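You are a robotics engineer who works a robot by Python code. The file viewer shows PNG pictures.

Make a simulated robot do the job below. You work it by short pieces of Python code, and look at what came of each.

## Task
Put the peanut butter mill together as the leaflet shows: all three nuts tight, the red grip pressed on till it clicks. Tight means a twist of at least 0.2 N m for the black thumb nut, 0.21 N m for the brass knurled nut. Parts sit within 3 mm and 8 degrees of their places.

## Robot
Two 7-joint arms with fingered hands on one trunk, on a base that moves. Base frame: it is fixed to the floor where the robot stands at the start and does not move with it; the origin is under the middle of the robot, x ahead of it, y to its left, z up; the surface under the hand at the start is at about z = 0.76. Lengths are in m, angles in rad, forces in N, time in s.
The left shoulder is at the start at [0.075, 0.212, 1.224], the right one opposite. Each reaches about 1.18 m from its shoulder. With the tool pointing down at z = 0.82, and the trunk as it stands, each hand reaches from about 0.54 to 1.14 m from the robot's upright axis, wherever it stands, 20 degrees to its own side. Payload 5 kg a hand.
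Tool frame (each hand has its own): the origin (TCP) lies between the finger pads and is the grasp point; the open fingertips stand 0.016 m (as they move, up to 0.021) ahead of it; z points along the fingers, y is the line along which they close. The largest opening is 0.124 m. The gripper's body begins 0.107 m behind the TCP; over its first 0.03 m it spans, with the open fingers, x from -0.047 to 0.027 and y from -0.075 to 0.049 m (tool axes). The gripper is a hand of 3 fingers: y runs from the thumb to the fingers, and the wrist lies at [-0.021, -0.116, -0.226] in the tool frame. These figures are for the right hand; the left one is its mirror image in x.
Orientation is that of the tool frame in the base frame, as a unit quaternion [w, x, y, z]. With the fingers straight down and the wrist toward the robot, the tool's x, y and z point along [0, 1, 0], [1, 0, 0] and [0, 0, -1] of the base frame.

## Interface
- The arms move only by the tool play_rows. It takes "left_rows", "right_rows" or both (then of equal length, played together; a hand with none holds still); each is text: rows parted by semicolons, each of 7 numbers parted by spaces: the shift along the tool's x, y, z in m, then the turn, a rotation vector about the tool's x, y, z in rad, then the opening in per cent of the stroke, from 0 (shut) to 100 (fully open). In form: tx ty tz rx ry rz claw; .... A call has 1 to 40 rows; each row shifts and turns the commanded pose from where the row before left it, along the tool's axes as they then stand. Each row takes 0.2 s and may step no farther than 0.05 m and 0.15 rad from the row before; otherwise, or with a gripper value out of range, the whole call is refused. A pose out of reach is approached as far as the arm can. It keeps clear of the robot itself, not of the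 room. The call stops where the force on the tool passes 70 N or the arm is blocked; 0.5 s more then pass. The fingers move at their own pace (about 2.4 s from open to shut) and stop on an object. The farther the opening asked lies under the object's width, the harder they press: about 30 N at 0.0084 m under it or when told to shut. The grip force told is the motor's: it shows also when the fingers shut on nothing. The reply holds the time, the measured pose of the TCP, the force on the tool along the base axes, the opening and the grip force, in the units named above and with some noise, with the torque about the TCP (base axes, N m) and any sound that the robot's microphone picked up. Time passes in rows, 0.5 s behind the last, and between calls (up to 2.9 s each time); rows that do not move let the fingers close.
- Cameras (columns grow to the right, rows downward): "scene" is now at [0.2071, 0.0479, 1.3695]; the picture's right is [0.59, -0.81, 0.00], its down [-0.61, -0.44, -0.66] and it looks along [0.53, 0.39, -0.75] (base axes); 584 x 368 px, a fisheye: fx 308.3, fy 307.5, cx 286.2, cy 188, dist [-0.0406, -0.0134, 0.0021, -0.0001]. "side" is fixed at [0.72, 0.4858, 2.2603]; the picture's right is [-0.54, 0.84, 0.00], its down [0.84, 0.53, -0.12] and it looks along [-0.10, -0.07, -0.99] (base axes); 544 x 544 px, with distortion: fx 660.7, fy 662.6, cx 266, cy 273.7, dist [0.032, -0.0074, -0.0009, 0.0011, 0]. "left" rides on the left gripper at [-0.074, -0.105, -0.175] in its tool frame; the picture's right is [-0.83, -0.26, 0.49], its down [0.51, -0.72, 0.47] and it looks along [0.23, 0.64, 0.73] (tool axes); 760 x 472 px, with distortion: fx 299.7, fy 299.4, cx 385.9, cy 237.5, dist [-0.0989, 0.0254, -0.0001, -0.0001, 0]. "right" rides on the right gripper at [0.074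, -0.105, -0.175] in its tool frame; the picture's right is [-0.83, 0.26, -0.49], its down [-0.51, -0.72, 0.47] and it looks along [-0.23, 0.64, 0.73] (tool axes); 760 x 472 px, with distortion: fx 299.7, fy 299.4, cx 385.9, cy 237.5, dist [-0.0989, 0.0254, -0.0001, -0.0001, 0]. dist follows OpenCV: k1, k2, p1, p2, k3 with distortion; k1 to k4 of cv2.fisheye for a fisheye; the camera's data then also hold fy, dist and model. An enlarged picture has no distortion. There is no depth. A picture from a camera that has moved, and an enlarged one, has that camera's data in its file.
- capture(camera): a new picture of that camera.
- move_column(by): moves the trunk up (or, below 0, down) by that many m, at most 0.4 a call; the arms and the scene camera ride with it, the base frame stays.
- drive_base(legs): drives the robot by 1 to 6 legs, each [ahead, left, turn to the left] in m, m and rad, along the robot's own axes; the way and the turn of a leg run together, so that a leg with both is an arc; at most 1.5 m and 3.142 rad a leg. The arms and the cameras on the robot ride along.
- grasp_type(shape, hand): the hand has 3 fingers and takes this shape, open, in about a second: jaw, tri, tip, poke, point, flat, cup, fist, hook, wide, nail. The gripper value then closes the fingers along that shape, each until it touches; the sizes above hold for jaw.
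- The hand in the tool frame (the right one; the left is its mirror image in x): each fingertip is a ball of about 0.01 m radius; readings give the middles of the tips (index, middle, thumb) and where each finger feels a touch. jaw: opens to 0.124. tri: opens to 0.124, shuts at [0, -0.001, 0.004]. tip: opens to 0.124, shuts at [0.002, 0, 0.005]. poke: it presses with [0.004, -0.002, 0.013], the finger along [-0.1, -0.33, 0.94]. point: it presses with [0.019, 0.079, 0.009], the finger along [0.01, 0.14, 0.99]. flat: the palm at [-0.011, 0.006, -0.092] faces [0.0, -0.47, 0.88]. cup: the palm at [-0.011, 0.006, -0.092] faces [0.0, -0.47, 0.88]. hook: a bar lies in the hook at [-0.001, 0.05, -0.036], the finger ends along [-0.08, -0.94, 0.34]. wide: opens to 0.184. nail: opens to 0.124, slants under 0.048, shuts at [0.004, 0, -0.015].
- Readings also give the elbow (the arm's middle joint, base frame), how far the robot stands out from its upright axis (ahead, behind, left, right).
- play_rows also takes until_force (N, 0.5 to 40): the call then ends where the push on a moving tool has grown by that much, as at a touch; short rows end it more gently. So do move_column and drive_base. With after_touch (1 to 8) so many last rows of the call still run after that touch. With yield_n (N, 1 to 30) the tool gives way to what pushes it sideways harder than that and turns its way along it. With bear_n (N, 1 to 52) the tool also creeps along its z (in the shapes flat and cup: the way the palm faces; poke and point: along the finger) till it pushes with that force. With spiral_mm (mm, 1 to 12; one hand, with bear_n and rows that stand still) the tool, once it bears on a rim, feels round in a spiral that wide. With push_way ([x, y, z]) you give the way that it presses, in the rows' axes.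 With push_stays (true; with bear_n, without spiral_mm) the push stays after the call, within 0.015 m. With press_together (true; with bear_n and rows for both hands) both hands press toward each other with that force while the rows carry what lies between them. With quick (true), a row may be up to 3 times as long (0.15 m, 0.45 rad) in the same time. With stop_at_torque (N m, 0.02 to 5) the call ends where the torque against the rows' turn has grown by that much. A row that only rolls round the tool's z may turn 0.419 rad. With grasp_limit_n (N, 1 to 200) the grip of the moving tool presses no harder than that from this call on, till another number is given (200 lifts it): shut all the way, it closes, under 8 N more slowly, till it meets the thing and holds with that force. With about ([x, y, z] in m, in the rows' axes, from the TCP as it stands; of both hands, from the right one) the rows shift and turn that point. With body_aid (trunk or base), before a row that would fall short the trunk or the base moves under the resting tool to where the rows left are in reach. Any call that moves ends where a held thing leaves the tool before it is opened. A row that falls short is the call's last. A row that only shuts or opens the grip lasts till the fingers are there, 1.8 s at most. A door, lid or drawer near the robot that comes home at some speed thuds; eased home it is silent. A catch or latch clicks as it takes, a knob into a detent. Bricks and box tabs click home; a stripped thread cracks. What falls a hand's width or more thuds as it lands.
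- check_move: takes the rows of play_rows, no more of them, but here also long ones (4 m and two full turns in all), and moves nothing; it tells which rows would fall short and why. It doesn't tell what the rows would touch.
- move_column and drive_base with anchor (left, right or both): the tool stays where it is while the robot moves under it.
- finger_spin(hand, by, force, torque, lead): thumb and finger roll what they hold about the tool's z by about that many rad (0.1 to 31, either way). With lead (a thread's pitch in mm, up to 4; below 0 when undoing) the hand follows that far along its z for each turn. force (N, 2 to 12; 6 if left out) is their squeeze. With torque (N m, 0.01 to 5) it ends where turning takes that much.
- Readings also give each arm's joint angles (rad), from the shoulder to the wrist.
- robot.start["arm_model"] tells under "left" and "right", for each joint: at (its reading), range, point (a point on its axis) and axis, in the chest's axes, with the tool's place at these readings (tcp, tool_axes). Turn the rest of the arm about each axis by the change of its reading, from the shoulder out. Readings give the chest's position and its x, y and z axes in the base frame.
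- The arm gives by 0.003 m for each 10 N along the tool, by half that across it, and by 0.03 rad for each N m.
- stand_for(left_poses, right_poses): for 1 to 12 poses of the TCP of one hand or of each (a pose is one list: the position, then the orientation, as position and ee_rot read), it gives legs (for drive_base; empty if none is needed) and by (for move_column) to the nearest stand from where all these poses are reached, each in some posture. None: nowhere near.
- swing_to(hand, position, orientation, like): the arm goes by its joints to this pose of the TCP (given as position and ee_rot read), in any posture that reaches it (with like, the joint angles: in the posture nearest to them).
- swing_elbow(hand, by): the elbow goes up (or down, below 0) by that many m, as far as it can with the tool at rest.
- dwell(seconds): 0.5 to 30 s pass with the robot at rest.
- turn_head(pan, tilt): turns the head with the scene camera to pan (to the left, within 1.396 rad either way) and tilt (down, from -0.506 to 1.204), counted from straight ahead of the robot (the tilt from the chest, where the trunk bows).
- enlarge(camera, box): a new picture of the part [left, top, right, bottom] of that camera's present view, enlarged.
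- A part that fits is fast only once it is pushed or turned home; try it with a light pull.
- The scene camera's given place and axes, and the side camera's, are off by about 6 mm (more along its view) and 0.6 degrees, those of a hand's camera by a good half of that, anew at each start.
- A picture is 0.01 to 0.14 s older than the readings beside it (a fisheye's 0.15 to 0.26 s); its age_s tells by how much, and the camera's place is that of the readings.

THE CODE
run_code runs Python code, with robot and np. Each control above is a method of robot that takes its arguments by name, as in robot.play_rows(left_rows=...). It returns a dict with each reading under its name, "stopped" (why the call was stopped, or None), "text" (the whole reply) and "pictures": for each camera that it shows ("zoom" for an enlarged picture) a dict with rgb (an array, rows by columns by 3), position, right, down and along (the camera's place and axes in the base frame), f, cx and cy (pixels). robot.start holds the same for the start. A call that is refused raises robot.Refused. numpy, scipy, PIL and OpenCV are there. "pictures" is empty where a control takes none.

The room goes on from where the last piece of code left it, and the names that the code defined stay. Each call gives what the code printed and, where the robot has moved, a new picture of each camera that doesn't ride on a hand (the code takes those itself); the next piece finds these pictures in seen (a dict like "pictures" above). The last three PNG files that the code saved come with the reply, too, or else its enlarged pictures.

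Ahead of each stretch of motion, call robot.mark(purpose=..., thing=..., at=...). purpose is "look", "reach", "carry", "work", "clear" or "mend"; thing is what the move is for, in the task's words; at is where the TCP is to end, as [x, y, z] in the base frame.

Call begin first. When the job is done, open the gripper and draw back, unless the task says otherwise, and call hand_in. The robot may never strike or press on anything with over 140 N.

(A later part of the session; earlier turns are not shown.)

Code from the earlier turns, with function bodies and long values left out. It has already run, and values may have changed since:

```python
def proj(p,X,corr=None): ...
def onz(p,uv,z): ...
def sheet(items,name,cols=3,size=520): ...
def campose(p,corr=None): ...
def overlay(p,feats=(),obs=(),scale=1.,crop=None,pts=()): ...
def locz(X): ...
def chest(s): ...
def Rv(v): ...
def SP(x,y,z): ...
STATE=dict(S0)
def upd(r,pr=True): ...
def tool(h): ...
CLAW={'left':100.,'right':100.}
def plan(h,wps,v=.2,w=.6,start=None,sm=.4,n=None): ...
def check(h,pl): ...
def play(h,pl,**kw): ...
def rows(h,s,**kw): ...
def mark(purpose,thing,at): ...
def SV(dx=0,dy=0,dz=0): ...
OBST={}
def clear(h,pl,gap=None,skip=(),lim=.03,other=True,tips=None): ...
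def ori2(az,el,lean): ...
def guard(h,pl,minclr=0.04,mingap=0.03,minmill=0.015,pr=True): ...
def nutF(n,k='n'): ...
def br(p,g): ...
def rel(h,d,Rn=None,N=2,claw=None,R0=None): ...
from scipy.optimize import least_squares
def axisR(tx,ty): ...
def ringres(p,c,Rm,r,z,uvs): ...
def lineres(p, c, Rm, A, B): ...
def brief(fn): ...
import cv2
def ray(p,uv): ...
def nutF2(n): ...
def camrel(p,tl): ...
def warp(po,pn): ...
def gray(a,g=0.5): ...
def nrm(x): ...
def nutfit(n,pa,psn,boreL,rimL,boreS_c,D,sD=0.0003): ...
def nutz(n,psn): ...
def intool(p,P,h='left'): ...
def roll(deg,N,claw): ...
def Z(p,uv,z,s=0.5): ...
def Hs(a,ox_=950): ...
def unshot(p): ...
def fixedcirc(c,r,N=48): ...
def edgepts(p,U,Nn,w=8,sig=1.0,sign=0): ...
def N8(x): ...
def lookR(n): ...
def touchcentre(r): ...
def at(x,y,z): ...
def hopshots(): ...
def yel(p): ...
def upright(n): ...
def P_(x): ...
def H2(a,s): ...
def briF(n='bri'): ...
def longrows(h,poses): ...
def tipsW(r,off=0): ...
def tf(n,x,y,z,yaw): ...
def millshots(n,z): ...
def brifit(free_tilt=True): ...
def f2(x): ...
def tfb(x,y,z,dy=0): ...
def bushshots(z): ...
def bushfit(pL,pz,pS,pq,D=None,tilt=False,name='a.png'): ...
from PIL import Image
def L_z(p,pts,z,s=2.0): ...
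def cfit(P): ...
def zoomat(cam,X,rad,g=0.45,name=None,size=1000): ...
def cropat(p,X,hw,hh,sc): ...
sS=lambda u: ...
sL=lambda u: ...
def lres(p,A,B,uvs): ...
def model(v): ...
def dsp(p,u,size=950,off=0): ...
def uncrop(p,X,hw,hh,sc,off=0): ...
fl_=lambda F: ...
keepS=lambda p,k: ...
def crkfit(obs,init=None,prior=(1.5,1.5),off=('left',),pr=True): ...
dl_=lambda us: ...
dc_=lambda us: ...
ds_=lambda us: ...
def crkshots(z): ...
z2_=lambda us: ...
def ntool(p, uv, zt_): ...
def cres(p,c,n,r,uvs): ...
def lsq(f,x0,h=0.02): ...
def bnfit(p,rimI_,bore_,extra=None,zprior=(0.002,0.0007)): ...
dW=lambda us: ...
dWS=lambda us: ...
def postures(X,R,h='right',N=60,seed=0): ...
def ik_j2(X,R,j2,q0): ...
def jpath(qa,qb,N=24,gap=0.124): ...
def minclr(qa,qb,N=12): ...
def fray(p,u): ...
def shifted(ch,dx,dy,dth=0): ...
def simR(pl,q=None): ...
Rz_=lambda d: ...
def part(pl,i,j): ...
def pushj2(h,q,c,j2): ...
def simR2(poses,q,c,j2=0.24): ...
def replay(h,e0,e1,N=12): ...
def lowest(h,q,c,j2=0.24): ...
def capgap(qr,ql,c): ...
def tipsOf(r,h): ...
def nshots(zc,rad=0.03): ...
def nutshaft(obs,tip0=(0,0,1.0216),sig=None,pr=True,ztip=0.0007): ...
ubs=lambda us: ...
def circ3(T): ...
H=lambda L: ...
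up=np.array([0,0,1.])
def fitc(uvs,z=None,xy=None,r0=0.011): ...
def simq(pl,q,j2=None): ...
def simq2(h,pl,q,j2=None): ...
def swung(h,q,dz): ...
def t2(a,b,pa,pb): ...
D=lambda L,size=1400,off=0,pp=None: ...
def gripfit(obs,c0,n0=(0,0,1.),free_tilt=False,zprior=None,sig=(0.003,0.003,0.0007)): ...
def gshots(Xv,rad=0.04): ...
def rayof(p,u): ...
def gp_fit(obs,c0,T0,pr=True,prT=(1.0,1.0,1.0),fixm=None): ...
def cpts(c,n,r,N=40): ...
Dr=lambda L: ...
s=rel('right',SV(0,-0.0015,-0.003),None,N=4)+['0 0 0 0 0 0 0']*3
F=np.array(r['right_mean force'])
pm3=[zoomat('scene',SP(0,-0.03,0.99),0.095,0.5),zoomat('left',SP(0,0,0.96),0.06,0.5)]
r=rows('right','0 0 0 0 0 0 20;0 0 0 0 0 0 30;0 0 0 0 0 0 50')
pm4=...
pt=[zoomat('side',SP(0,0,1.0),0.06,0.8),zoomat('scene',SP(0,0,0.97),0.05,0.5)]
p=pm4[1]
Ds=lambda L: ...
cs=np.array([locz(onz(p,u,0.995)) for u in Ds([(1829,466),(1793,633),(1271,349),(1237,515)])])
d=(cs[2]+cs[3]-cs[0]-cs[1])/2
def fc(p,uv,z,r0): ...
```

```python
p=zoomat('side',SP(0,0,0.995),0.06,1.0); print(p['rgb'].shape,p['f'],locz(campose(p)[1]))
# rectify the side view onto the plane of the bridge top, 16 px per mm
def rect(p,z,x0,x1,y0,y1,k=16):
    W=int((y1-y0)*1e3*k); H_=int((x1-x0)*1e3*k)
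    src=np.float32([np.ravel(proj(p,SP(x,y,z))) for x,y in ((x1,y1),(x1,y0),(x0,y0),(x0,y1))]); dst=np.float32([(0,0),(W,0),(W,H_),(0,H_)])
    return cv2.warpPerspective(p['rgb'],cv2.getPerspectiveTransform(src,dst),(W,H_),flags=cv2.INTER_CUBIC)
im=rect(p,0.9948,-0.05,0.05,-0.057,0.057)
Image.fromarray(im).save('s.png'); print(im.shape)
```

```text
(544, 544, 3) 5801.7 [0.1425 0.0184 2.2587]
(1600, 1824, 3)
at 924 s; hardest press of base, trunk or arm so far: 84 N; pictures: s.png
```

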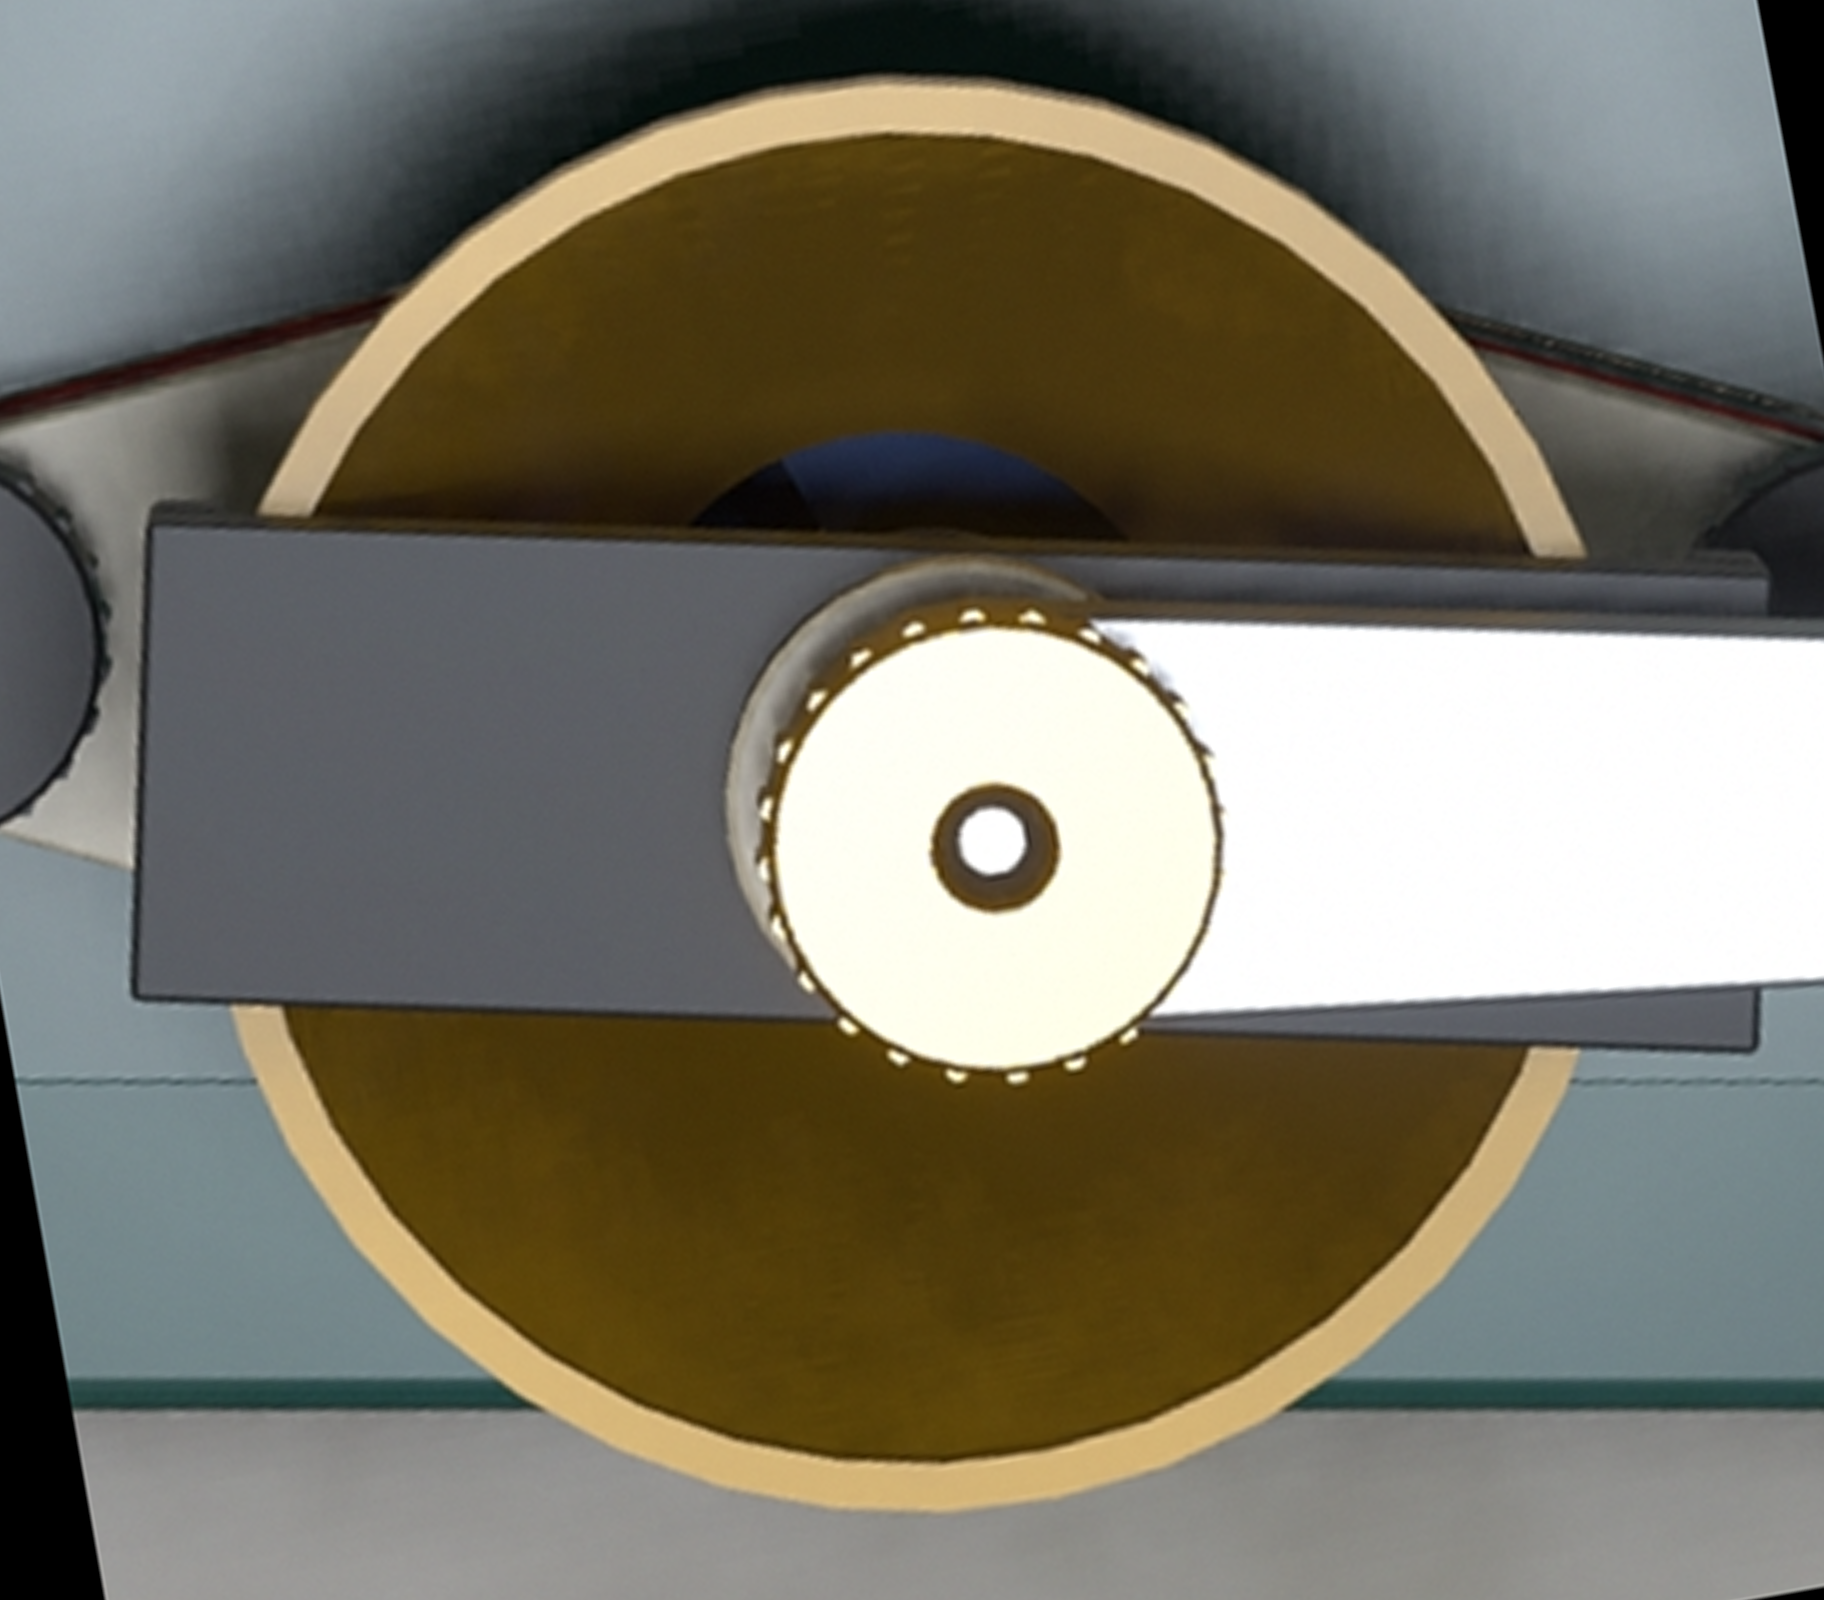

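```python
from scipy import ndimage as ndi
def edge(im,p0,p1,w=15):
    p0=np.array(p0,float);p1=np.array(p1,float); L=int(np.linalg.norm(p1-p0)); d=(p1-p0)/L; nrm=np.array([-d[1],d[0]])
    t=np.arange(L); P=p0[None,None]+t[:,None,None]*d+np.linspace(-w,w,7)[None,:,None]*nrm
    pr=np.stack([ndi.map_coordinates(im[...,c].astype(float),[P[...,1],P[...,0]],order=1).mean(1) for c in range(3)],1)
    g=np.linalg.norm(ndi.gaussian_filter1d(pr,2,axis=0,order=1),axis=1); i=int(np.argmax(g[3:-3]))+3
    return p0+d*(i+0.5*(g[i-1]-g[i+1])/(g[i-1]-2*g[i]+g[i+1]))
def topmeasure(show=False):
    p=zoomat('side',SP(0,0,0.995),0.06,1.0); im=rect(p,0.9948,-0.05,0.05,-0.057,0.057); C=np.array([912,800.])
    A=np.radians(np.r_[np.arange(35,150,12),np.arange(212,330,12)])
    E=np.array([edge(im,C+600*np.array([np.cos(a),np.sin(a)]),C+700*np.array([np.cos(a),np.sin(a)]),4) for a in A])
    s=least_squares(lambda v:np.linalg.norm(E-v[:2],axis=1)-v[2],[912,800,666],loss='soft_l1',f_scale=2); hc=s.x
    mm=lambda u:np.array([(800-u[1])/16,(912-u[0])/16])
    hop=mm(hc)-np.array([0.92,0.12])
    N=np.array([edge(im,(u,960),(u,1090)) for u in (340,420,500,580,660,740)]); k=np.polyfit(N[:,0],N[:,1],1)
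    Lf=np.mean([edge(im,(200,v),(115,v)) for v in (860,900,940)],0)
    # left end face midpoint -> centre
    d=np.array([1,k[0]])/np.hypot(1,k[0]); nrm=np.array([d[1],-d[0]]); P0=np.array([0,k[1]]); corner=P0+d*((Lf-P0)@d); bc=corner+d*812+nrm*237
    g=im.astype(float).min(2); yy,xx=np.mgrid[0:1600,0:1824]; lab,nl=ndi.label((g>225)&((xx-990)**2+(yy-845)**2<110**2))
    cand=[(abs((lab==i).sum()-3600),ndi.center_of_mass(lab==i)) for i in range(1,nl+1)]; tc=min(cand)[1]
    tip=mm((tc[1],tc[0]))+np.array([0.1125,0.0145+0.0035])*26.3
    b=mm(bc); print('hopper',hop.round(2),'r %.1f'%(hc[2]/16),'bridge',b.round(2),'yaw %.1f'%(-90-np.degrees(np.arctan(k[0]))),'rel',(b-hop).round(2),'|%.2f|'%np.linalg.norm(b-hop),'shaft tip',tip.round(2))
    if show: Image.fromarray(im).resize((1216,1066)).save('s.png')
    return b-hop
for i in range(3): topmeasure()
```

```text
hopper [-0.77 -0.16] r 41.6 bridge [ 0.98 -2.3 ] yaw -91.9 rel [ 1.75 -2.13] |2.76| shaft tip [ 0.42 -4.53]
hopper [-0.77 -0.16] r 41.6 bridge [ 0.98 -2.3 ] yaw -91.9 rel [ 1.75 -2.14] |2.76| shaft tip [ 0.42 -4.53]
hopper [-0.77 -0.16] r 41.6 bridge [ 0.98 -2.3 ] yaw -91.9 rel [ 1.75 -2.14] |2.76| shaft tip [ 0.42 -4.53]
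at 924 s; hardest press of base, trunk or arm so far: 84 N; pictures: 6169_zoom.png, 6173_zoom.png, 6177_zoom.png
```

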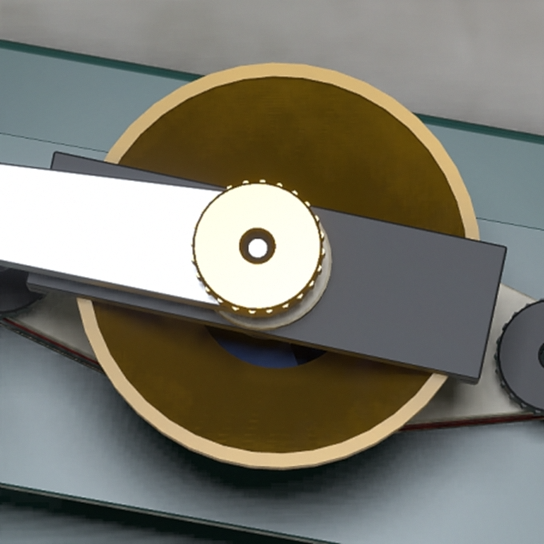

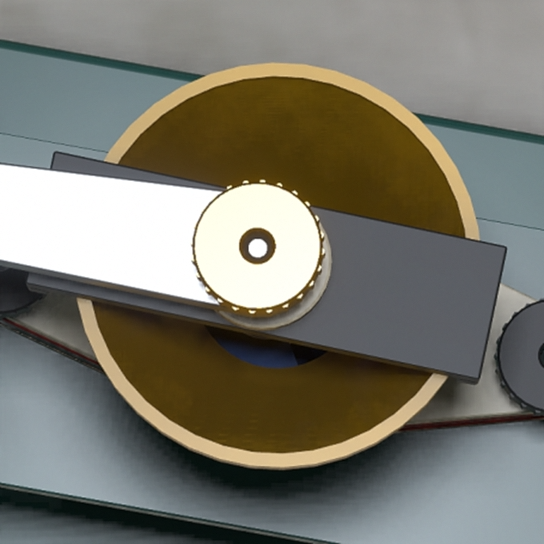

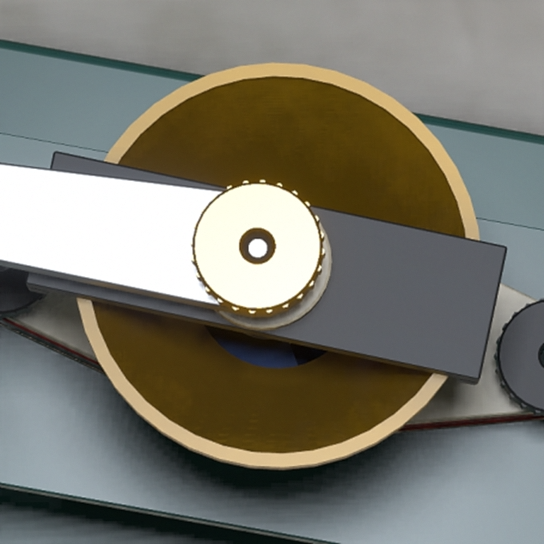

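```python
x,R=tool('right')
mark('mend','bridge',x+SV(-0.002,0,0))
r=rows('right','0 0 0 0 0 0 0;0 0 0 0 0 0 0;0 0 0 0 0 0 0',grasp_limit_n=25); CLAW['right']=0
topmeasure()
def tiltrows(deg,d,N=4):
    x,R=tool('right'); hc=x+R@np.array([0,0.002,0.004]); dR=Rv(SV(0,1,0)*np.radians(deg))
    return rel('right',hc+d+dR@(x-hc)-x,dR@R,N=N)
r=rows('right',';'.join(tiltrows(-2.2,SV(-0.002,0.0005,0.0008))+['0 0 0 0 0 0 0']*3))
topmeasure(True)
```

```text
right t 926.5 at [-0.0015 -0.1035  1.0443] ang [23.88 -0.8  10.45] F [ 0.3  1.  -0.9] T [-0.01 -0.06  0.02] gap 0.0161 grip 17.8
   tips [[0.0126, 0.0141, 0.0055], [-0.0116, 0.0166, 0.005], [0.0008, -0.023, 0.0032]] q [1.262, 0.26, -0.188, 1.82, 0.515, -1.663, 0.042] elb [-0.4  -0.3   0.91] clr [0.64  0.156 0.192]
   ! left_mean force: [0.19, -0.09, 0.06]
   ! right_mean force: [-0.02, 0.38, 0.19]
   ! right_touch: [[0.0078, 0.0089, 0.0055], [-0.0091, 0.0096, 0.005], [-0.0005, -0.0165, 0.0024]]
   ! right joints allow a turn about the tool's z of: [1.745, -3.316]
   ! hardest press of base, trunk or arm so far: 84 N
   ! stops so far: 2
hopper [-0.19 -0.23] r 41.6 bridge [ 1.6 -2.4] yaw -92.5 rel [ 1.79 -2.17] |2.81| shaft tip [ 1.87 -4.8 ]
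right t 928.4 at [-0.0017 -0.1029  1.0446] ang [24.05  0.2  12.17] F [ 0.5 -0.1  0.1] T [ 0.01 -0.02  0.01] gap 0.0156 grip 17.6
   tips [[0.0126, 0.0141, 0.0055], [-0.0114, 0.0167, 0.0059], [0.0012, -0.0235, 0.0037]] q [1.246, 0.265, -0.19, 1.847, 0.503, -1.641, 0.038] elb [-0.41 -0.31  0.91] clr [0.639 0.153 0.192]
   ! left_mean force: [-0.02, -0.07, -0.17]
   ! right_mean force: [-0.14, 1.12, -0.13]
   ! right_touch: [[0.0079, 0.0091, 0.0058], [-0.0091, 0.0102, 0.0059], [-0.0002, -0.0153, 0.0032]]
   ! right joints allow a turn about the tool's z of: [1.745, -3.316]
   ! hardest press of base, trunk or arm so far: 84 N
   ! stops so far: 2
hopper [-0.8 -0.1] r 41.6 bridge [ 1.   -2.23] yaw -91.9 rel [ 1.8  -2.13] |2.79| shaft tip [ 0.88 -4.6 ]
at 928 s; hardest press of base, trunk or arm so far: 84 N; pictures: scene, side, s.png
```

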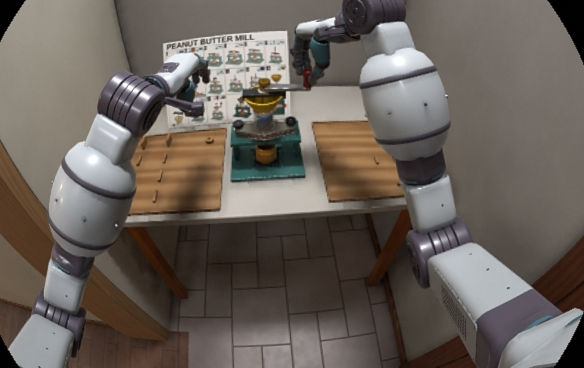

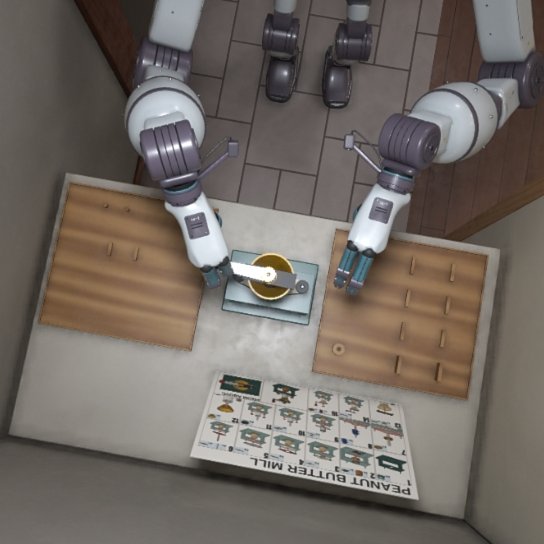

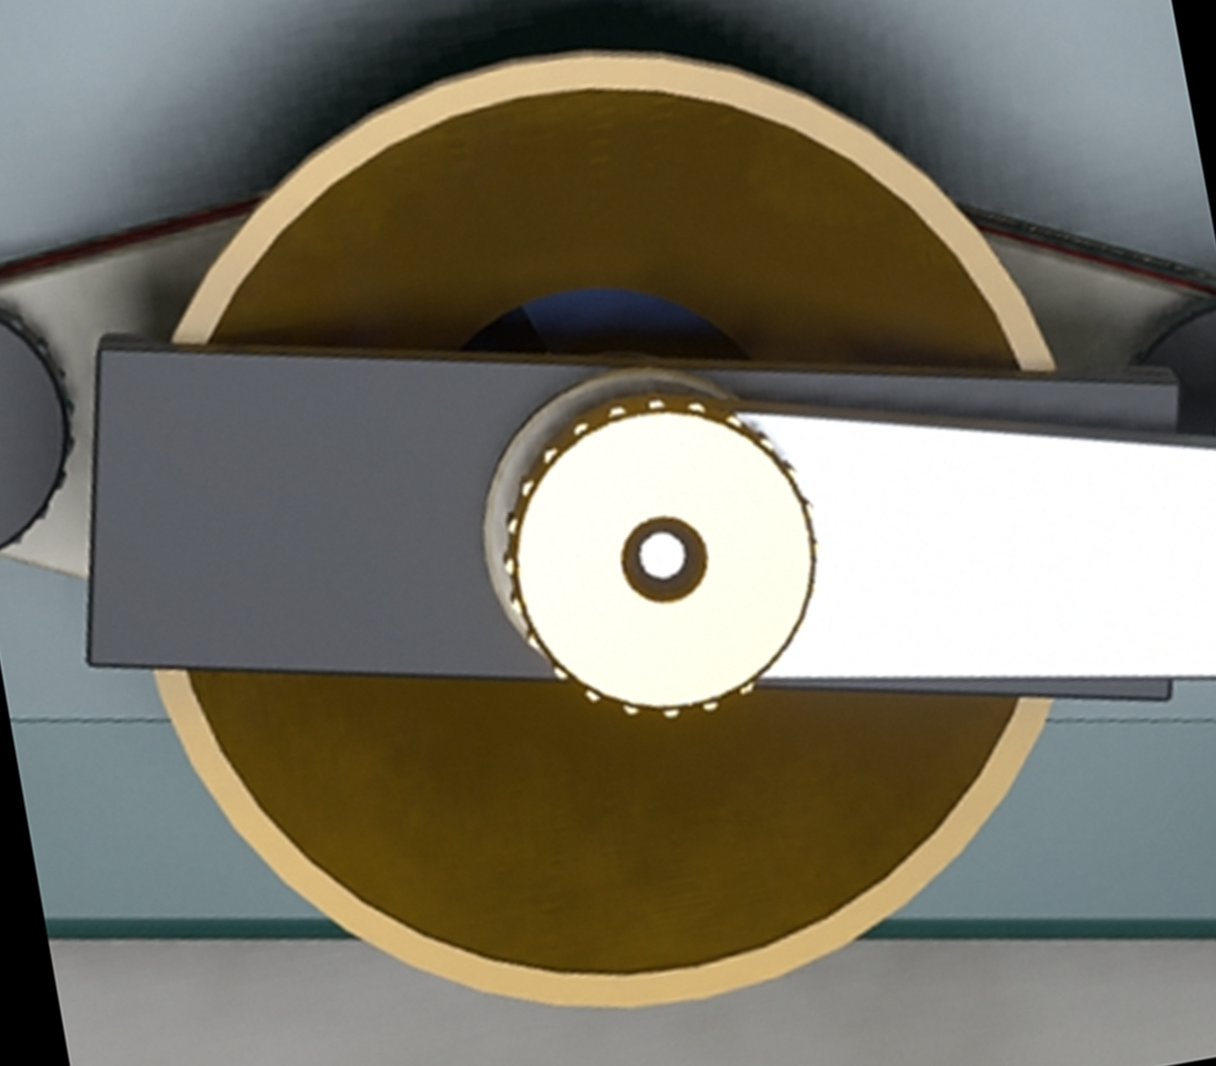

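```python
r=rows('right',';'.join(tiltrows(-2.2,SV(-0.002,0.002,0.0015),5)+['0 0 0 0 0 0 0']*3))
topmeasure(True)
```

```text
right t 930.5 at [-0.0062 -0.102   1.046 ] ang [24.16  0.78 14.03] F [-0.4  0.2 -2.5] T [0.   0.03 0.09] gap 0.0164 grip 21.0
   tips [[0.0126, 0.0141, 0.0055], [-0.0139, 0.0173, 0.005], [0.0012, -0.0221, 0.0029]] q [1.229, 0.265, -0.188, 1.873, 0.494, -1.616, 0.037] elb [-0.41 -0.31  0.9 ] clr [0.637 0.153 0.193]
   ! left_mean force: [-0.05, -0.08, -0.12]
   ! right_mean force: [-0.3, 0.75, -1.83]
   ! right_touch: [[0.0077, 0.0087, 0.0051], [-0.0094, 0.0114, 0.0053], [-0.0006, -0.0154, 0.0022]]
   ! right joints allow a turn about the tool's z of: [1.92, -3.491]
   ! hardest press of base, trunk or arm so far: 84 N
   ! stops so far: 2
hopper [-0.43  0.05] r 41.6 bridge [ 1.45 -2.05] yaw -91.9 rel [ 1.88 -2.1 ] |2.82| shaft tip [ 0.76 -3.02]
at 931 s; hardest press of base, trunk or arm so far: 84 N; pictures: scene, side, s.png
```

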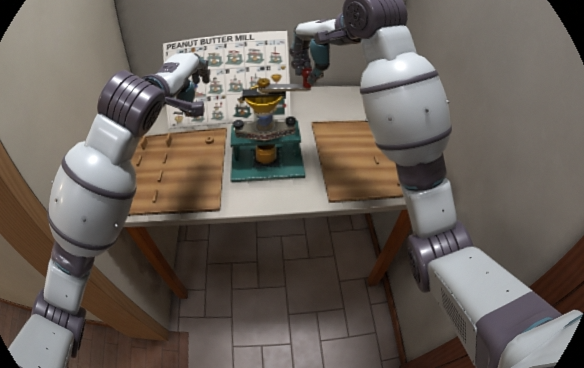

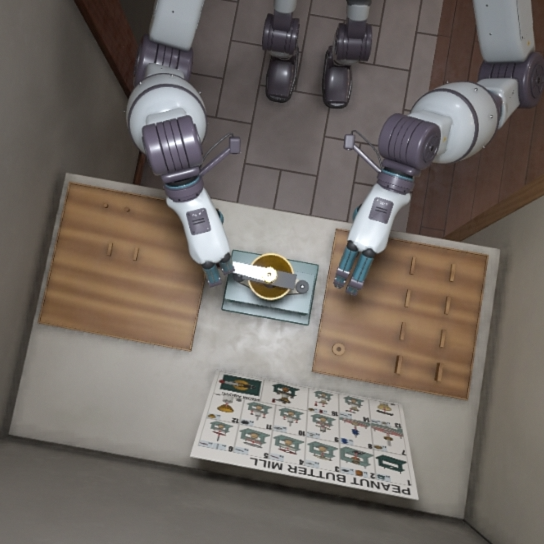

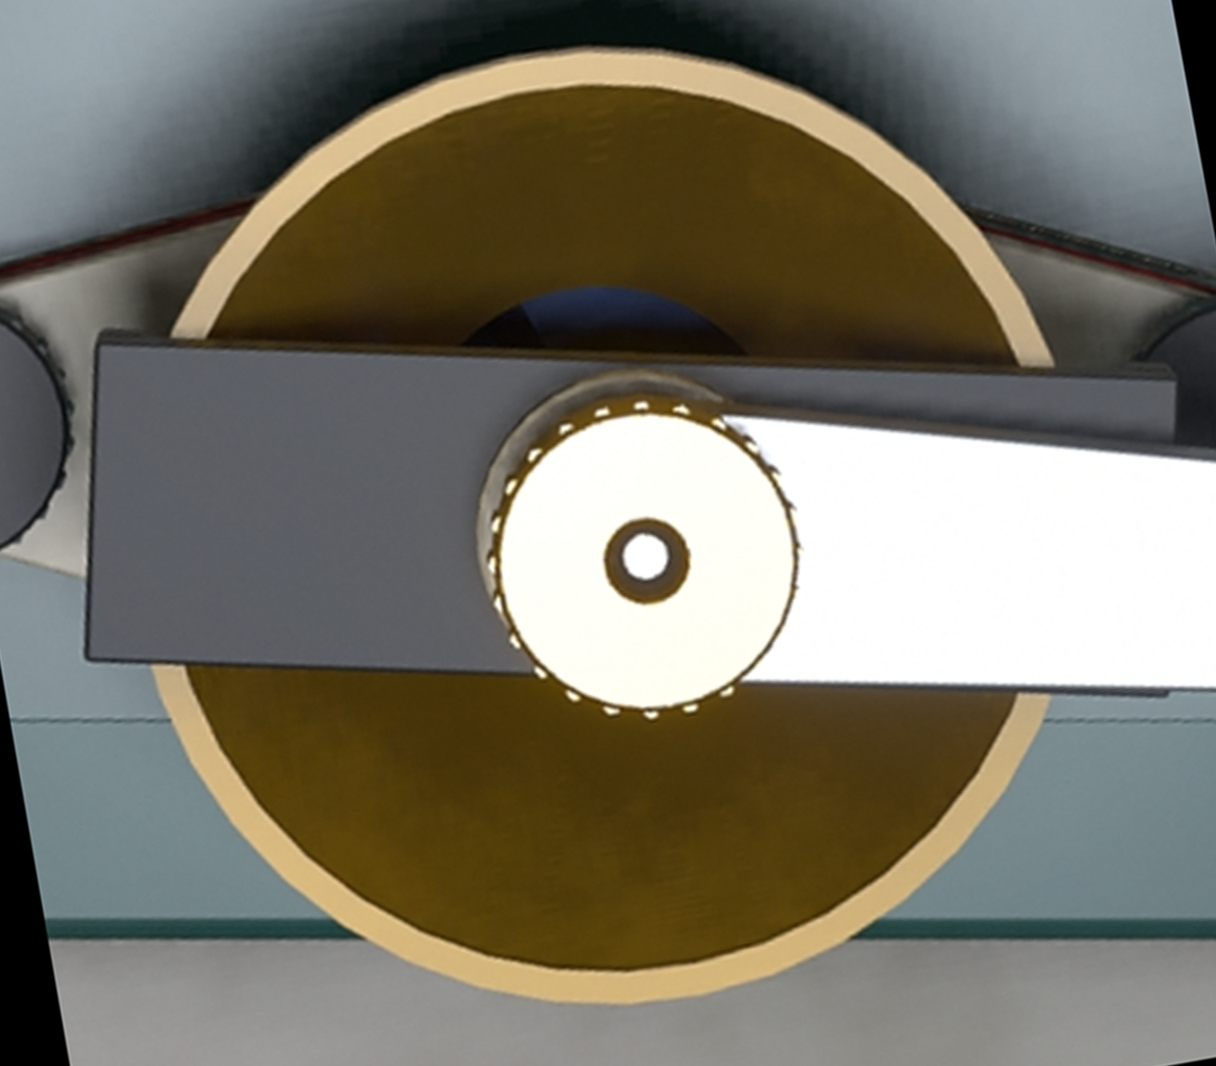

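```python
ims=[zoomat('left',SP(-0.006,-0.102,1.025),0.04,0.5),zoomat('scene',SP(0,-0.1,1.025),0.04,0.5),zoomat('right',SP(-0.005,-0.10,1.025),0.04,0.5),zoomat('left',SP(0,0,0.94),0.05,0.5)]
sheet(ims,'s.png',2,950)
```

```text
at 931 s; hardest press of base, trunk or arm so far: 84 N; pictures: s.png
```

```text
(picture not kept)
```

```python
r=rows('right',';'.join(tiltrows(4.0,SV(0.0065,-0.0015,-0.0018),5)+['0 0 0 0 0 0 0']))
r=rows('right','0 0 0 0 0 0 20;0 0 0 0 0 0 30;0 0 0 0 0 0 48'); CLAW['right']=48
topmeasure(True)
OBST.pop('pinOn',None); OBST['gripOn']=('c',np.array([0.0,-0.105]),0.0145,1.005,1.053)
OBST['crkOn']=('b',np.array([-0.013,-0.115,0.998]),np.array([0.013,0.009,1.0115])); OBST['bnOn']=('c',np.array([0.0005,-0.0045]),0.0143,1.011,1.026)
x,R=tool('right'); ch=chest(STATE)
Rn=ori2(9,2,0); Xn=SP(0.0005,-0.0045,1.0215)-Rn@np.array([0,0.001,0.0042]); print(locz(Xn))
pl=plan('right',[(x+[0,0,0.034],ori2(20,9,0),{}),(SP(-0.002,-0.05,1.078),ori2(14,7,0),{}),(Xn+[0,0,0.032],ori2(9,3,0),{'claw':42,'v':0.12})],v=0.18,w=0.6)
guard('right',pl,0.08,0.02); clear('right',pl); check('right',pl)
```

```text
right t 932.2 at [ 0.0018 -0.1037  1.0452] ang [23.88 -0.47 10.71] F [-0.9  2.9 -2.5] T [ 0.04 -0.08  0.1 ] gap 0.0157 grip 25.4
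   tips [[0.0135, 0.0126, 0.0049], [-0.0139, 0.0173, 0.005], [-0.0007, -0.0219, 0.0038]] q [1.265, 0.262, -0.192, 1.819, 0.511, -1.656, 0.042] elb [-0.4  -0.3   0.91] clr [0.639 0.155 0.193]
   ! right_touch: [[0.0074, 0.0088, 0.0047], [-0.0091, 0.0119, 0.0048], [-0.0005, -0.0148, 0.0025]]
   ! right joints allow a turn about the tool's z of: [1.745, -3.316]
   ! hardest press of base, trunk or arm so far: 84 N
   ! stops so far: 2
right t 935.5 at [ 0.0009 -0.1023  1.0457] ang [23.94 -0.55 10.95] F [0.1 0.7 0.2] T [ 0.02  0.02 -0.01] gap 0.0589 grip 0.2
   tips [[0.012, 0.0395, 0.0056], [-0.013, 0.0386, 0.0043], [0.0, -0.0408, 0.0035]] q [1.264, 0.26, -0.192, 1.819, 0.513, -1.655, 0.04] elb [-0.4  -0.3   0.91] clr [0.639 0.155 0.193]
   ! left_mean force: [-0.16, 0.11, -0.14]
   ! right_mean force: [-0.25, 0.11, -0.15]
   ! right joints allow a turn about the tool's z of: [1.745, -3.316]
   ! hardest press of base, trunk or arm so far: 84 N
   ! stops so far: 2
hopper [-0.67 -0.13] r 41.6 bridge [ 1.83 -2.28] yaw -92.0 rel [ 2.51 -2.15] |3.30| shaft tip [ 1.53 -4.66]
[-0.0006 -0.0047  1.0257]
guard: rows 7 clr [0.498 0.157 0.194] armgap 0.072 mill 0.163(row 7) margin 0.17(j6) err 0.0000 q [ 1.39  0.11 -0.37  1.72  0.24 -1.84  0.34]
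clear: crkOn 26.6 mm (row 1), gripOn 10.6 mm (row 1), bnOn 23.0 mm (row 7)
sim rows 7 q [ 1.39  0.11 -0.37  1.72  0.24 -1.84  0.34] minmargin [1.57 0.51 2.2  0.7  2.36 0.17 2.66] elb [-0.36 -0.22  0.95] clr [0.498 0.157 0.194]
every row is in reach
right fingertips at the last pose, as now bent (base frame): [[0.625, 0.439, 1.053], [0.638, 0.418, 1.053], [0.563, 0.387, 1.051]]
at 935 s; hardest press of base, trunk or arm so far: 84 N; pictures: scene, side, s.png
```

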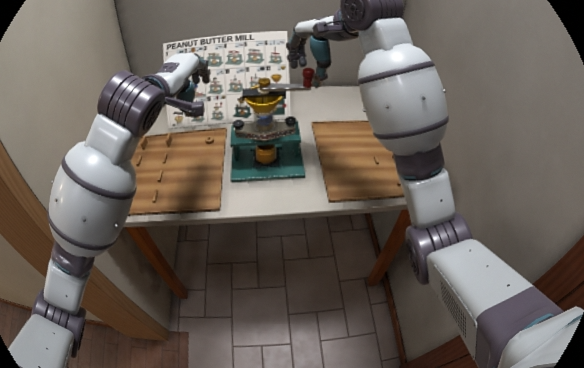

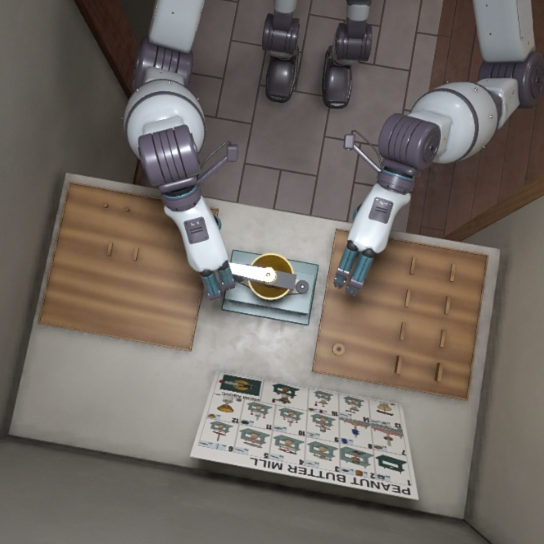

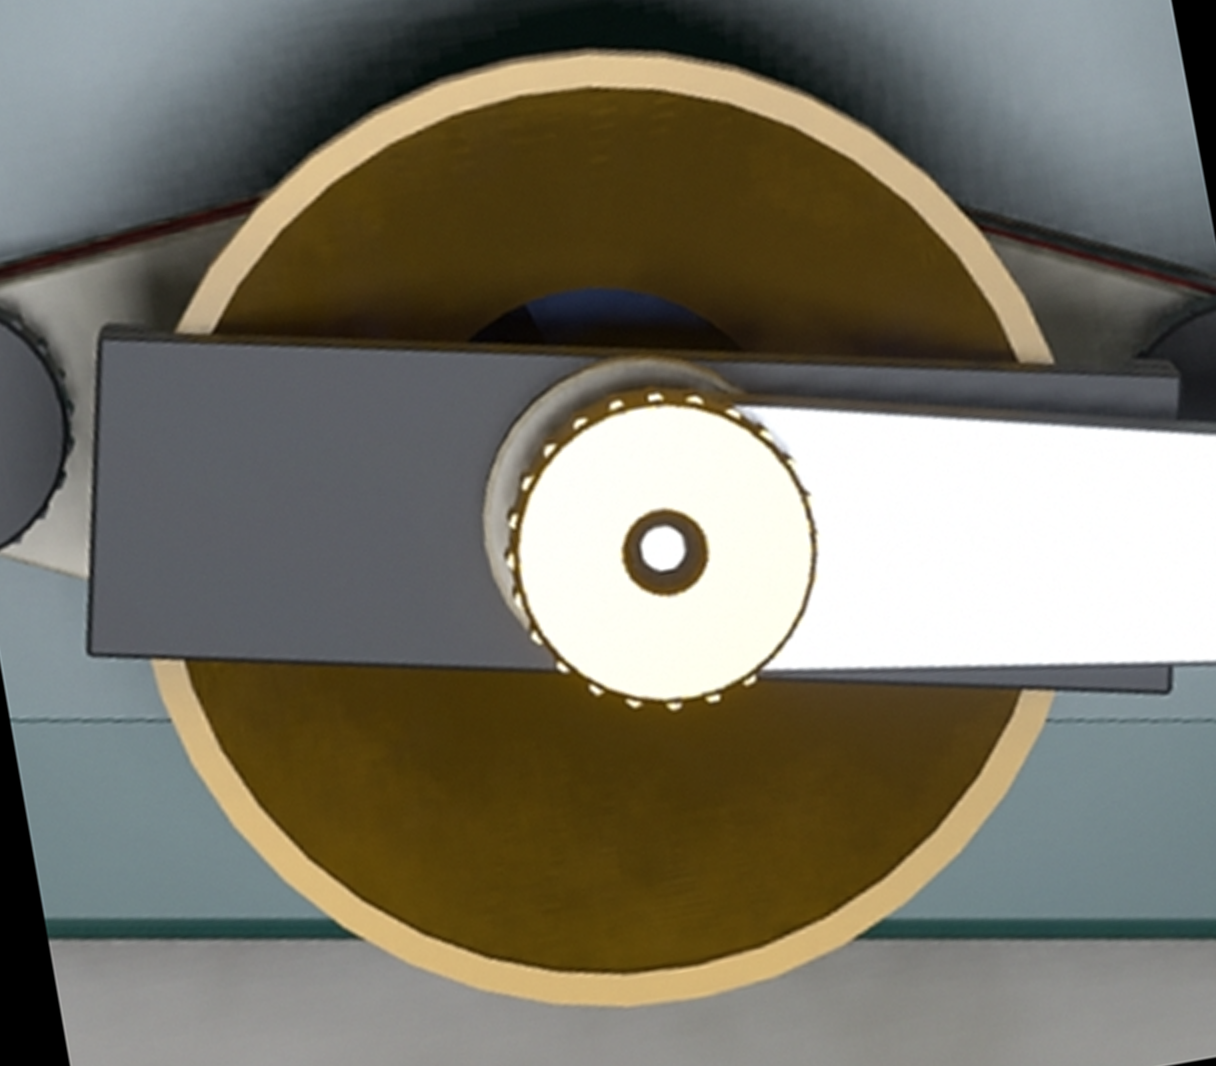

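```python
mark('mend','bridge',Xn)
r=play('right',pl)
r=upd(robot.dwell(seconds=0.5),False)
Xnut=SP(0.0015,-0.0047,1.0245)
pn=zoomat('right',Xnut,0.04,0.5)
sheet([overlay(pn,pts=cpts(Xnut,up,0.01334)+[Xnut]),zoomat('side',SP(0,0,0.995),0.07,1.0)],'s.png',2,950)
```

```text
right t 937.2 at [-0.0002 -0.0072  1.0567] ang [8.93 0.   2.78] F [-0.1  0.1 -1.3] T [ 0.07 -0.03  0.02] gap 0.0531 grip 0.1
   tips [[0.0122, 0.0359, 0.0049], [-0.0119, 0.0364, 0.0036], [-0.0002, -0.0357, 0.0041]] q [1.436, 0.216, -0.487, 1.723, 0.368, -1.801, 0.466] elb [-0.35 -0.27  0.97] clr [0.498 0.189 0.202]
   ! right joints allow a turn about the tool's z of: [0.524, -3.491]
   ! hardest press of base, trunk or arm so far: 84 N
   ! stops so far: 2
at 938 s; hardest press of base, trunk or arm so far: 84 N; pictures: scene, side, s.png
```

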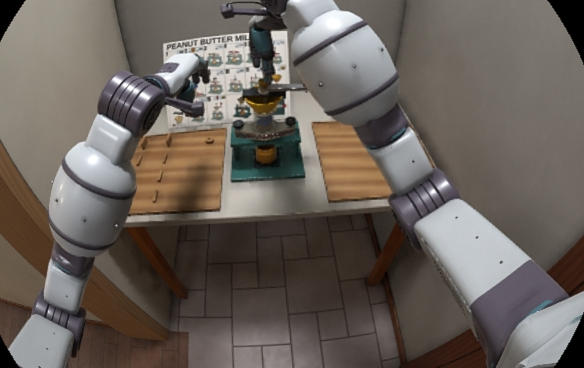

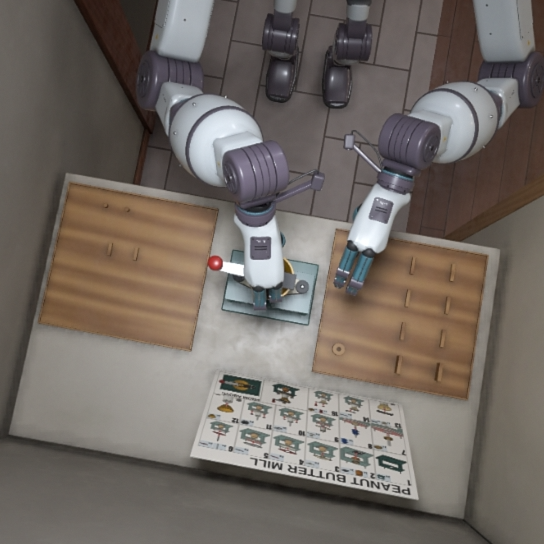

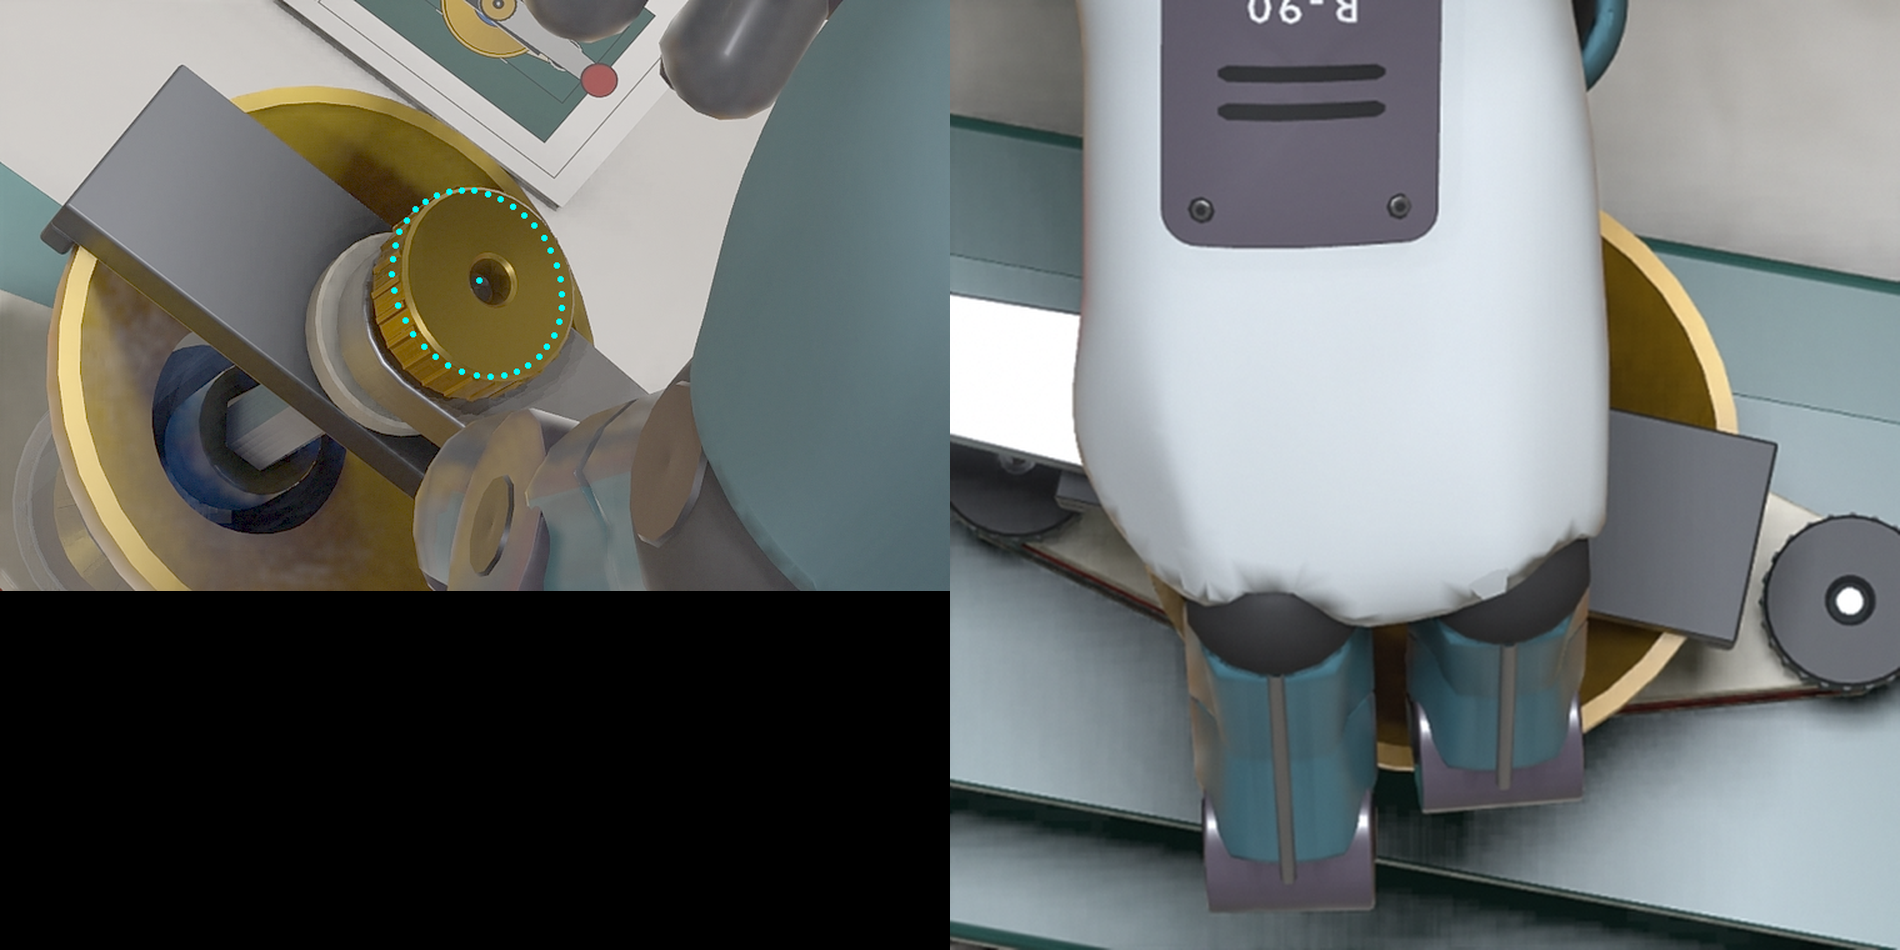

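```python
x,R=tool('right')
uv=[dsp(pn,u,950,0) for u in [(403,260),(420,208),(470,189),(525,208),(565,260),(573,310),(555,358),(505,377),(450,355),(415,310)]]
s=lsq(lambda v:np.r_[np.ravel(cres(pn,Xnut+v*1e-3,up,0.01334,uv)),v[2]/1.5],np.zeros(3)); print(s.x.round(2),s.fun.round(1))
nt=R.T@(Xnut+s.x*1e-3-x); print('nut top in tool',nt)
def topm2(show=False):
    p=zoomat('side',SP(0,0,0.995),0.06,1.0); im=rect(p,0.9948,-0.05,0.05,-0.057,0.057); C=np.array([912,800.])
    A=np.radians(np.r_[np.arange(135,160,4),np.arange(212,230,3)])
    E=np.array([edge(im,C+620*np.array([np.cos(a),np.sin(a)]),C+695*np.array([np.cos(a),np.sin(a)]),4) for a in A])
    s=least_squares(lambda v:np.linalg.norm(E-v[:2],axis=1)-666,[912,800],loss='soft_l1',f_scale=2); hc=s.x
    mm=lambda u:np.array([(800-u[1])/16,(912-u[0])/16])
    hop=mm(hc)-np.array([0.92,0.12])
    N=np.array([edge(im,(u,940),(u,1090),8) for u in (160,185,210,330,370,410)]); k=np.polyfit(N[:,0],N[:,1],1)
    Lf=np.mean([edge(im,(200,v),(112,v)) for v in (860,900,930)],0)
    d=np.array([1,k[0]])/np.hypot(1,k[0]); nrm=np.array([d[1],-d[0]]); P0=np.array([0,k[1]]); corner=P0+d*((Lf-P0)@d); bc=corner+d*812+nrm*237
    b=mm(bc); print('hopper',hop.round(2),'res',np.abs(s.fun).max().round(1),'bridge',b.round(2),'left end',mm(corner+nrm*237).round(2),'yaw %.1f'%(-90-np.degrees(np.arctan(k[0]))),'rel',(b-hop).round(2),'|%.2f|'%np.linalg.norm(b-hop))
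    Image.fromarray(im).resize((1216,1066)).save('s.png')
topm2()
```

```text
[ 0.28 -0.78  2.06] [ 0.5  3.9 -0.  -1.8 -1.4  0.1  3.3  0.8 -2.  -2.1  1.4]
nut top in tool [0.0013 0.0004 0.0302]
hopper [-0.72 -0.17] res 1.5 bridge [ 3. -2.] left end [ 3.1  48.75] yaw -90.1 rel [ 3.72 -1.82] |4.14|
at 938 s; hardest press of base, trunk or arm so far: 84 N; pictures: s.png
```

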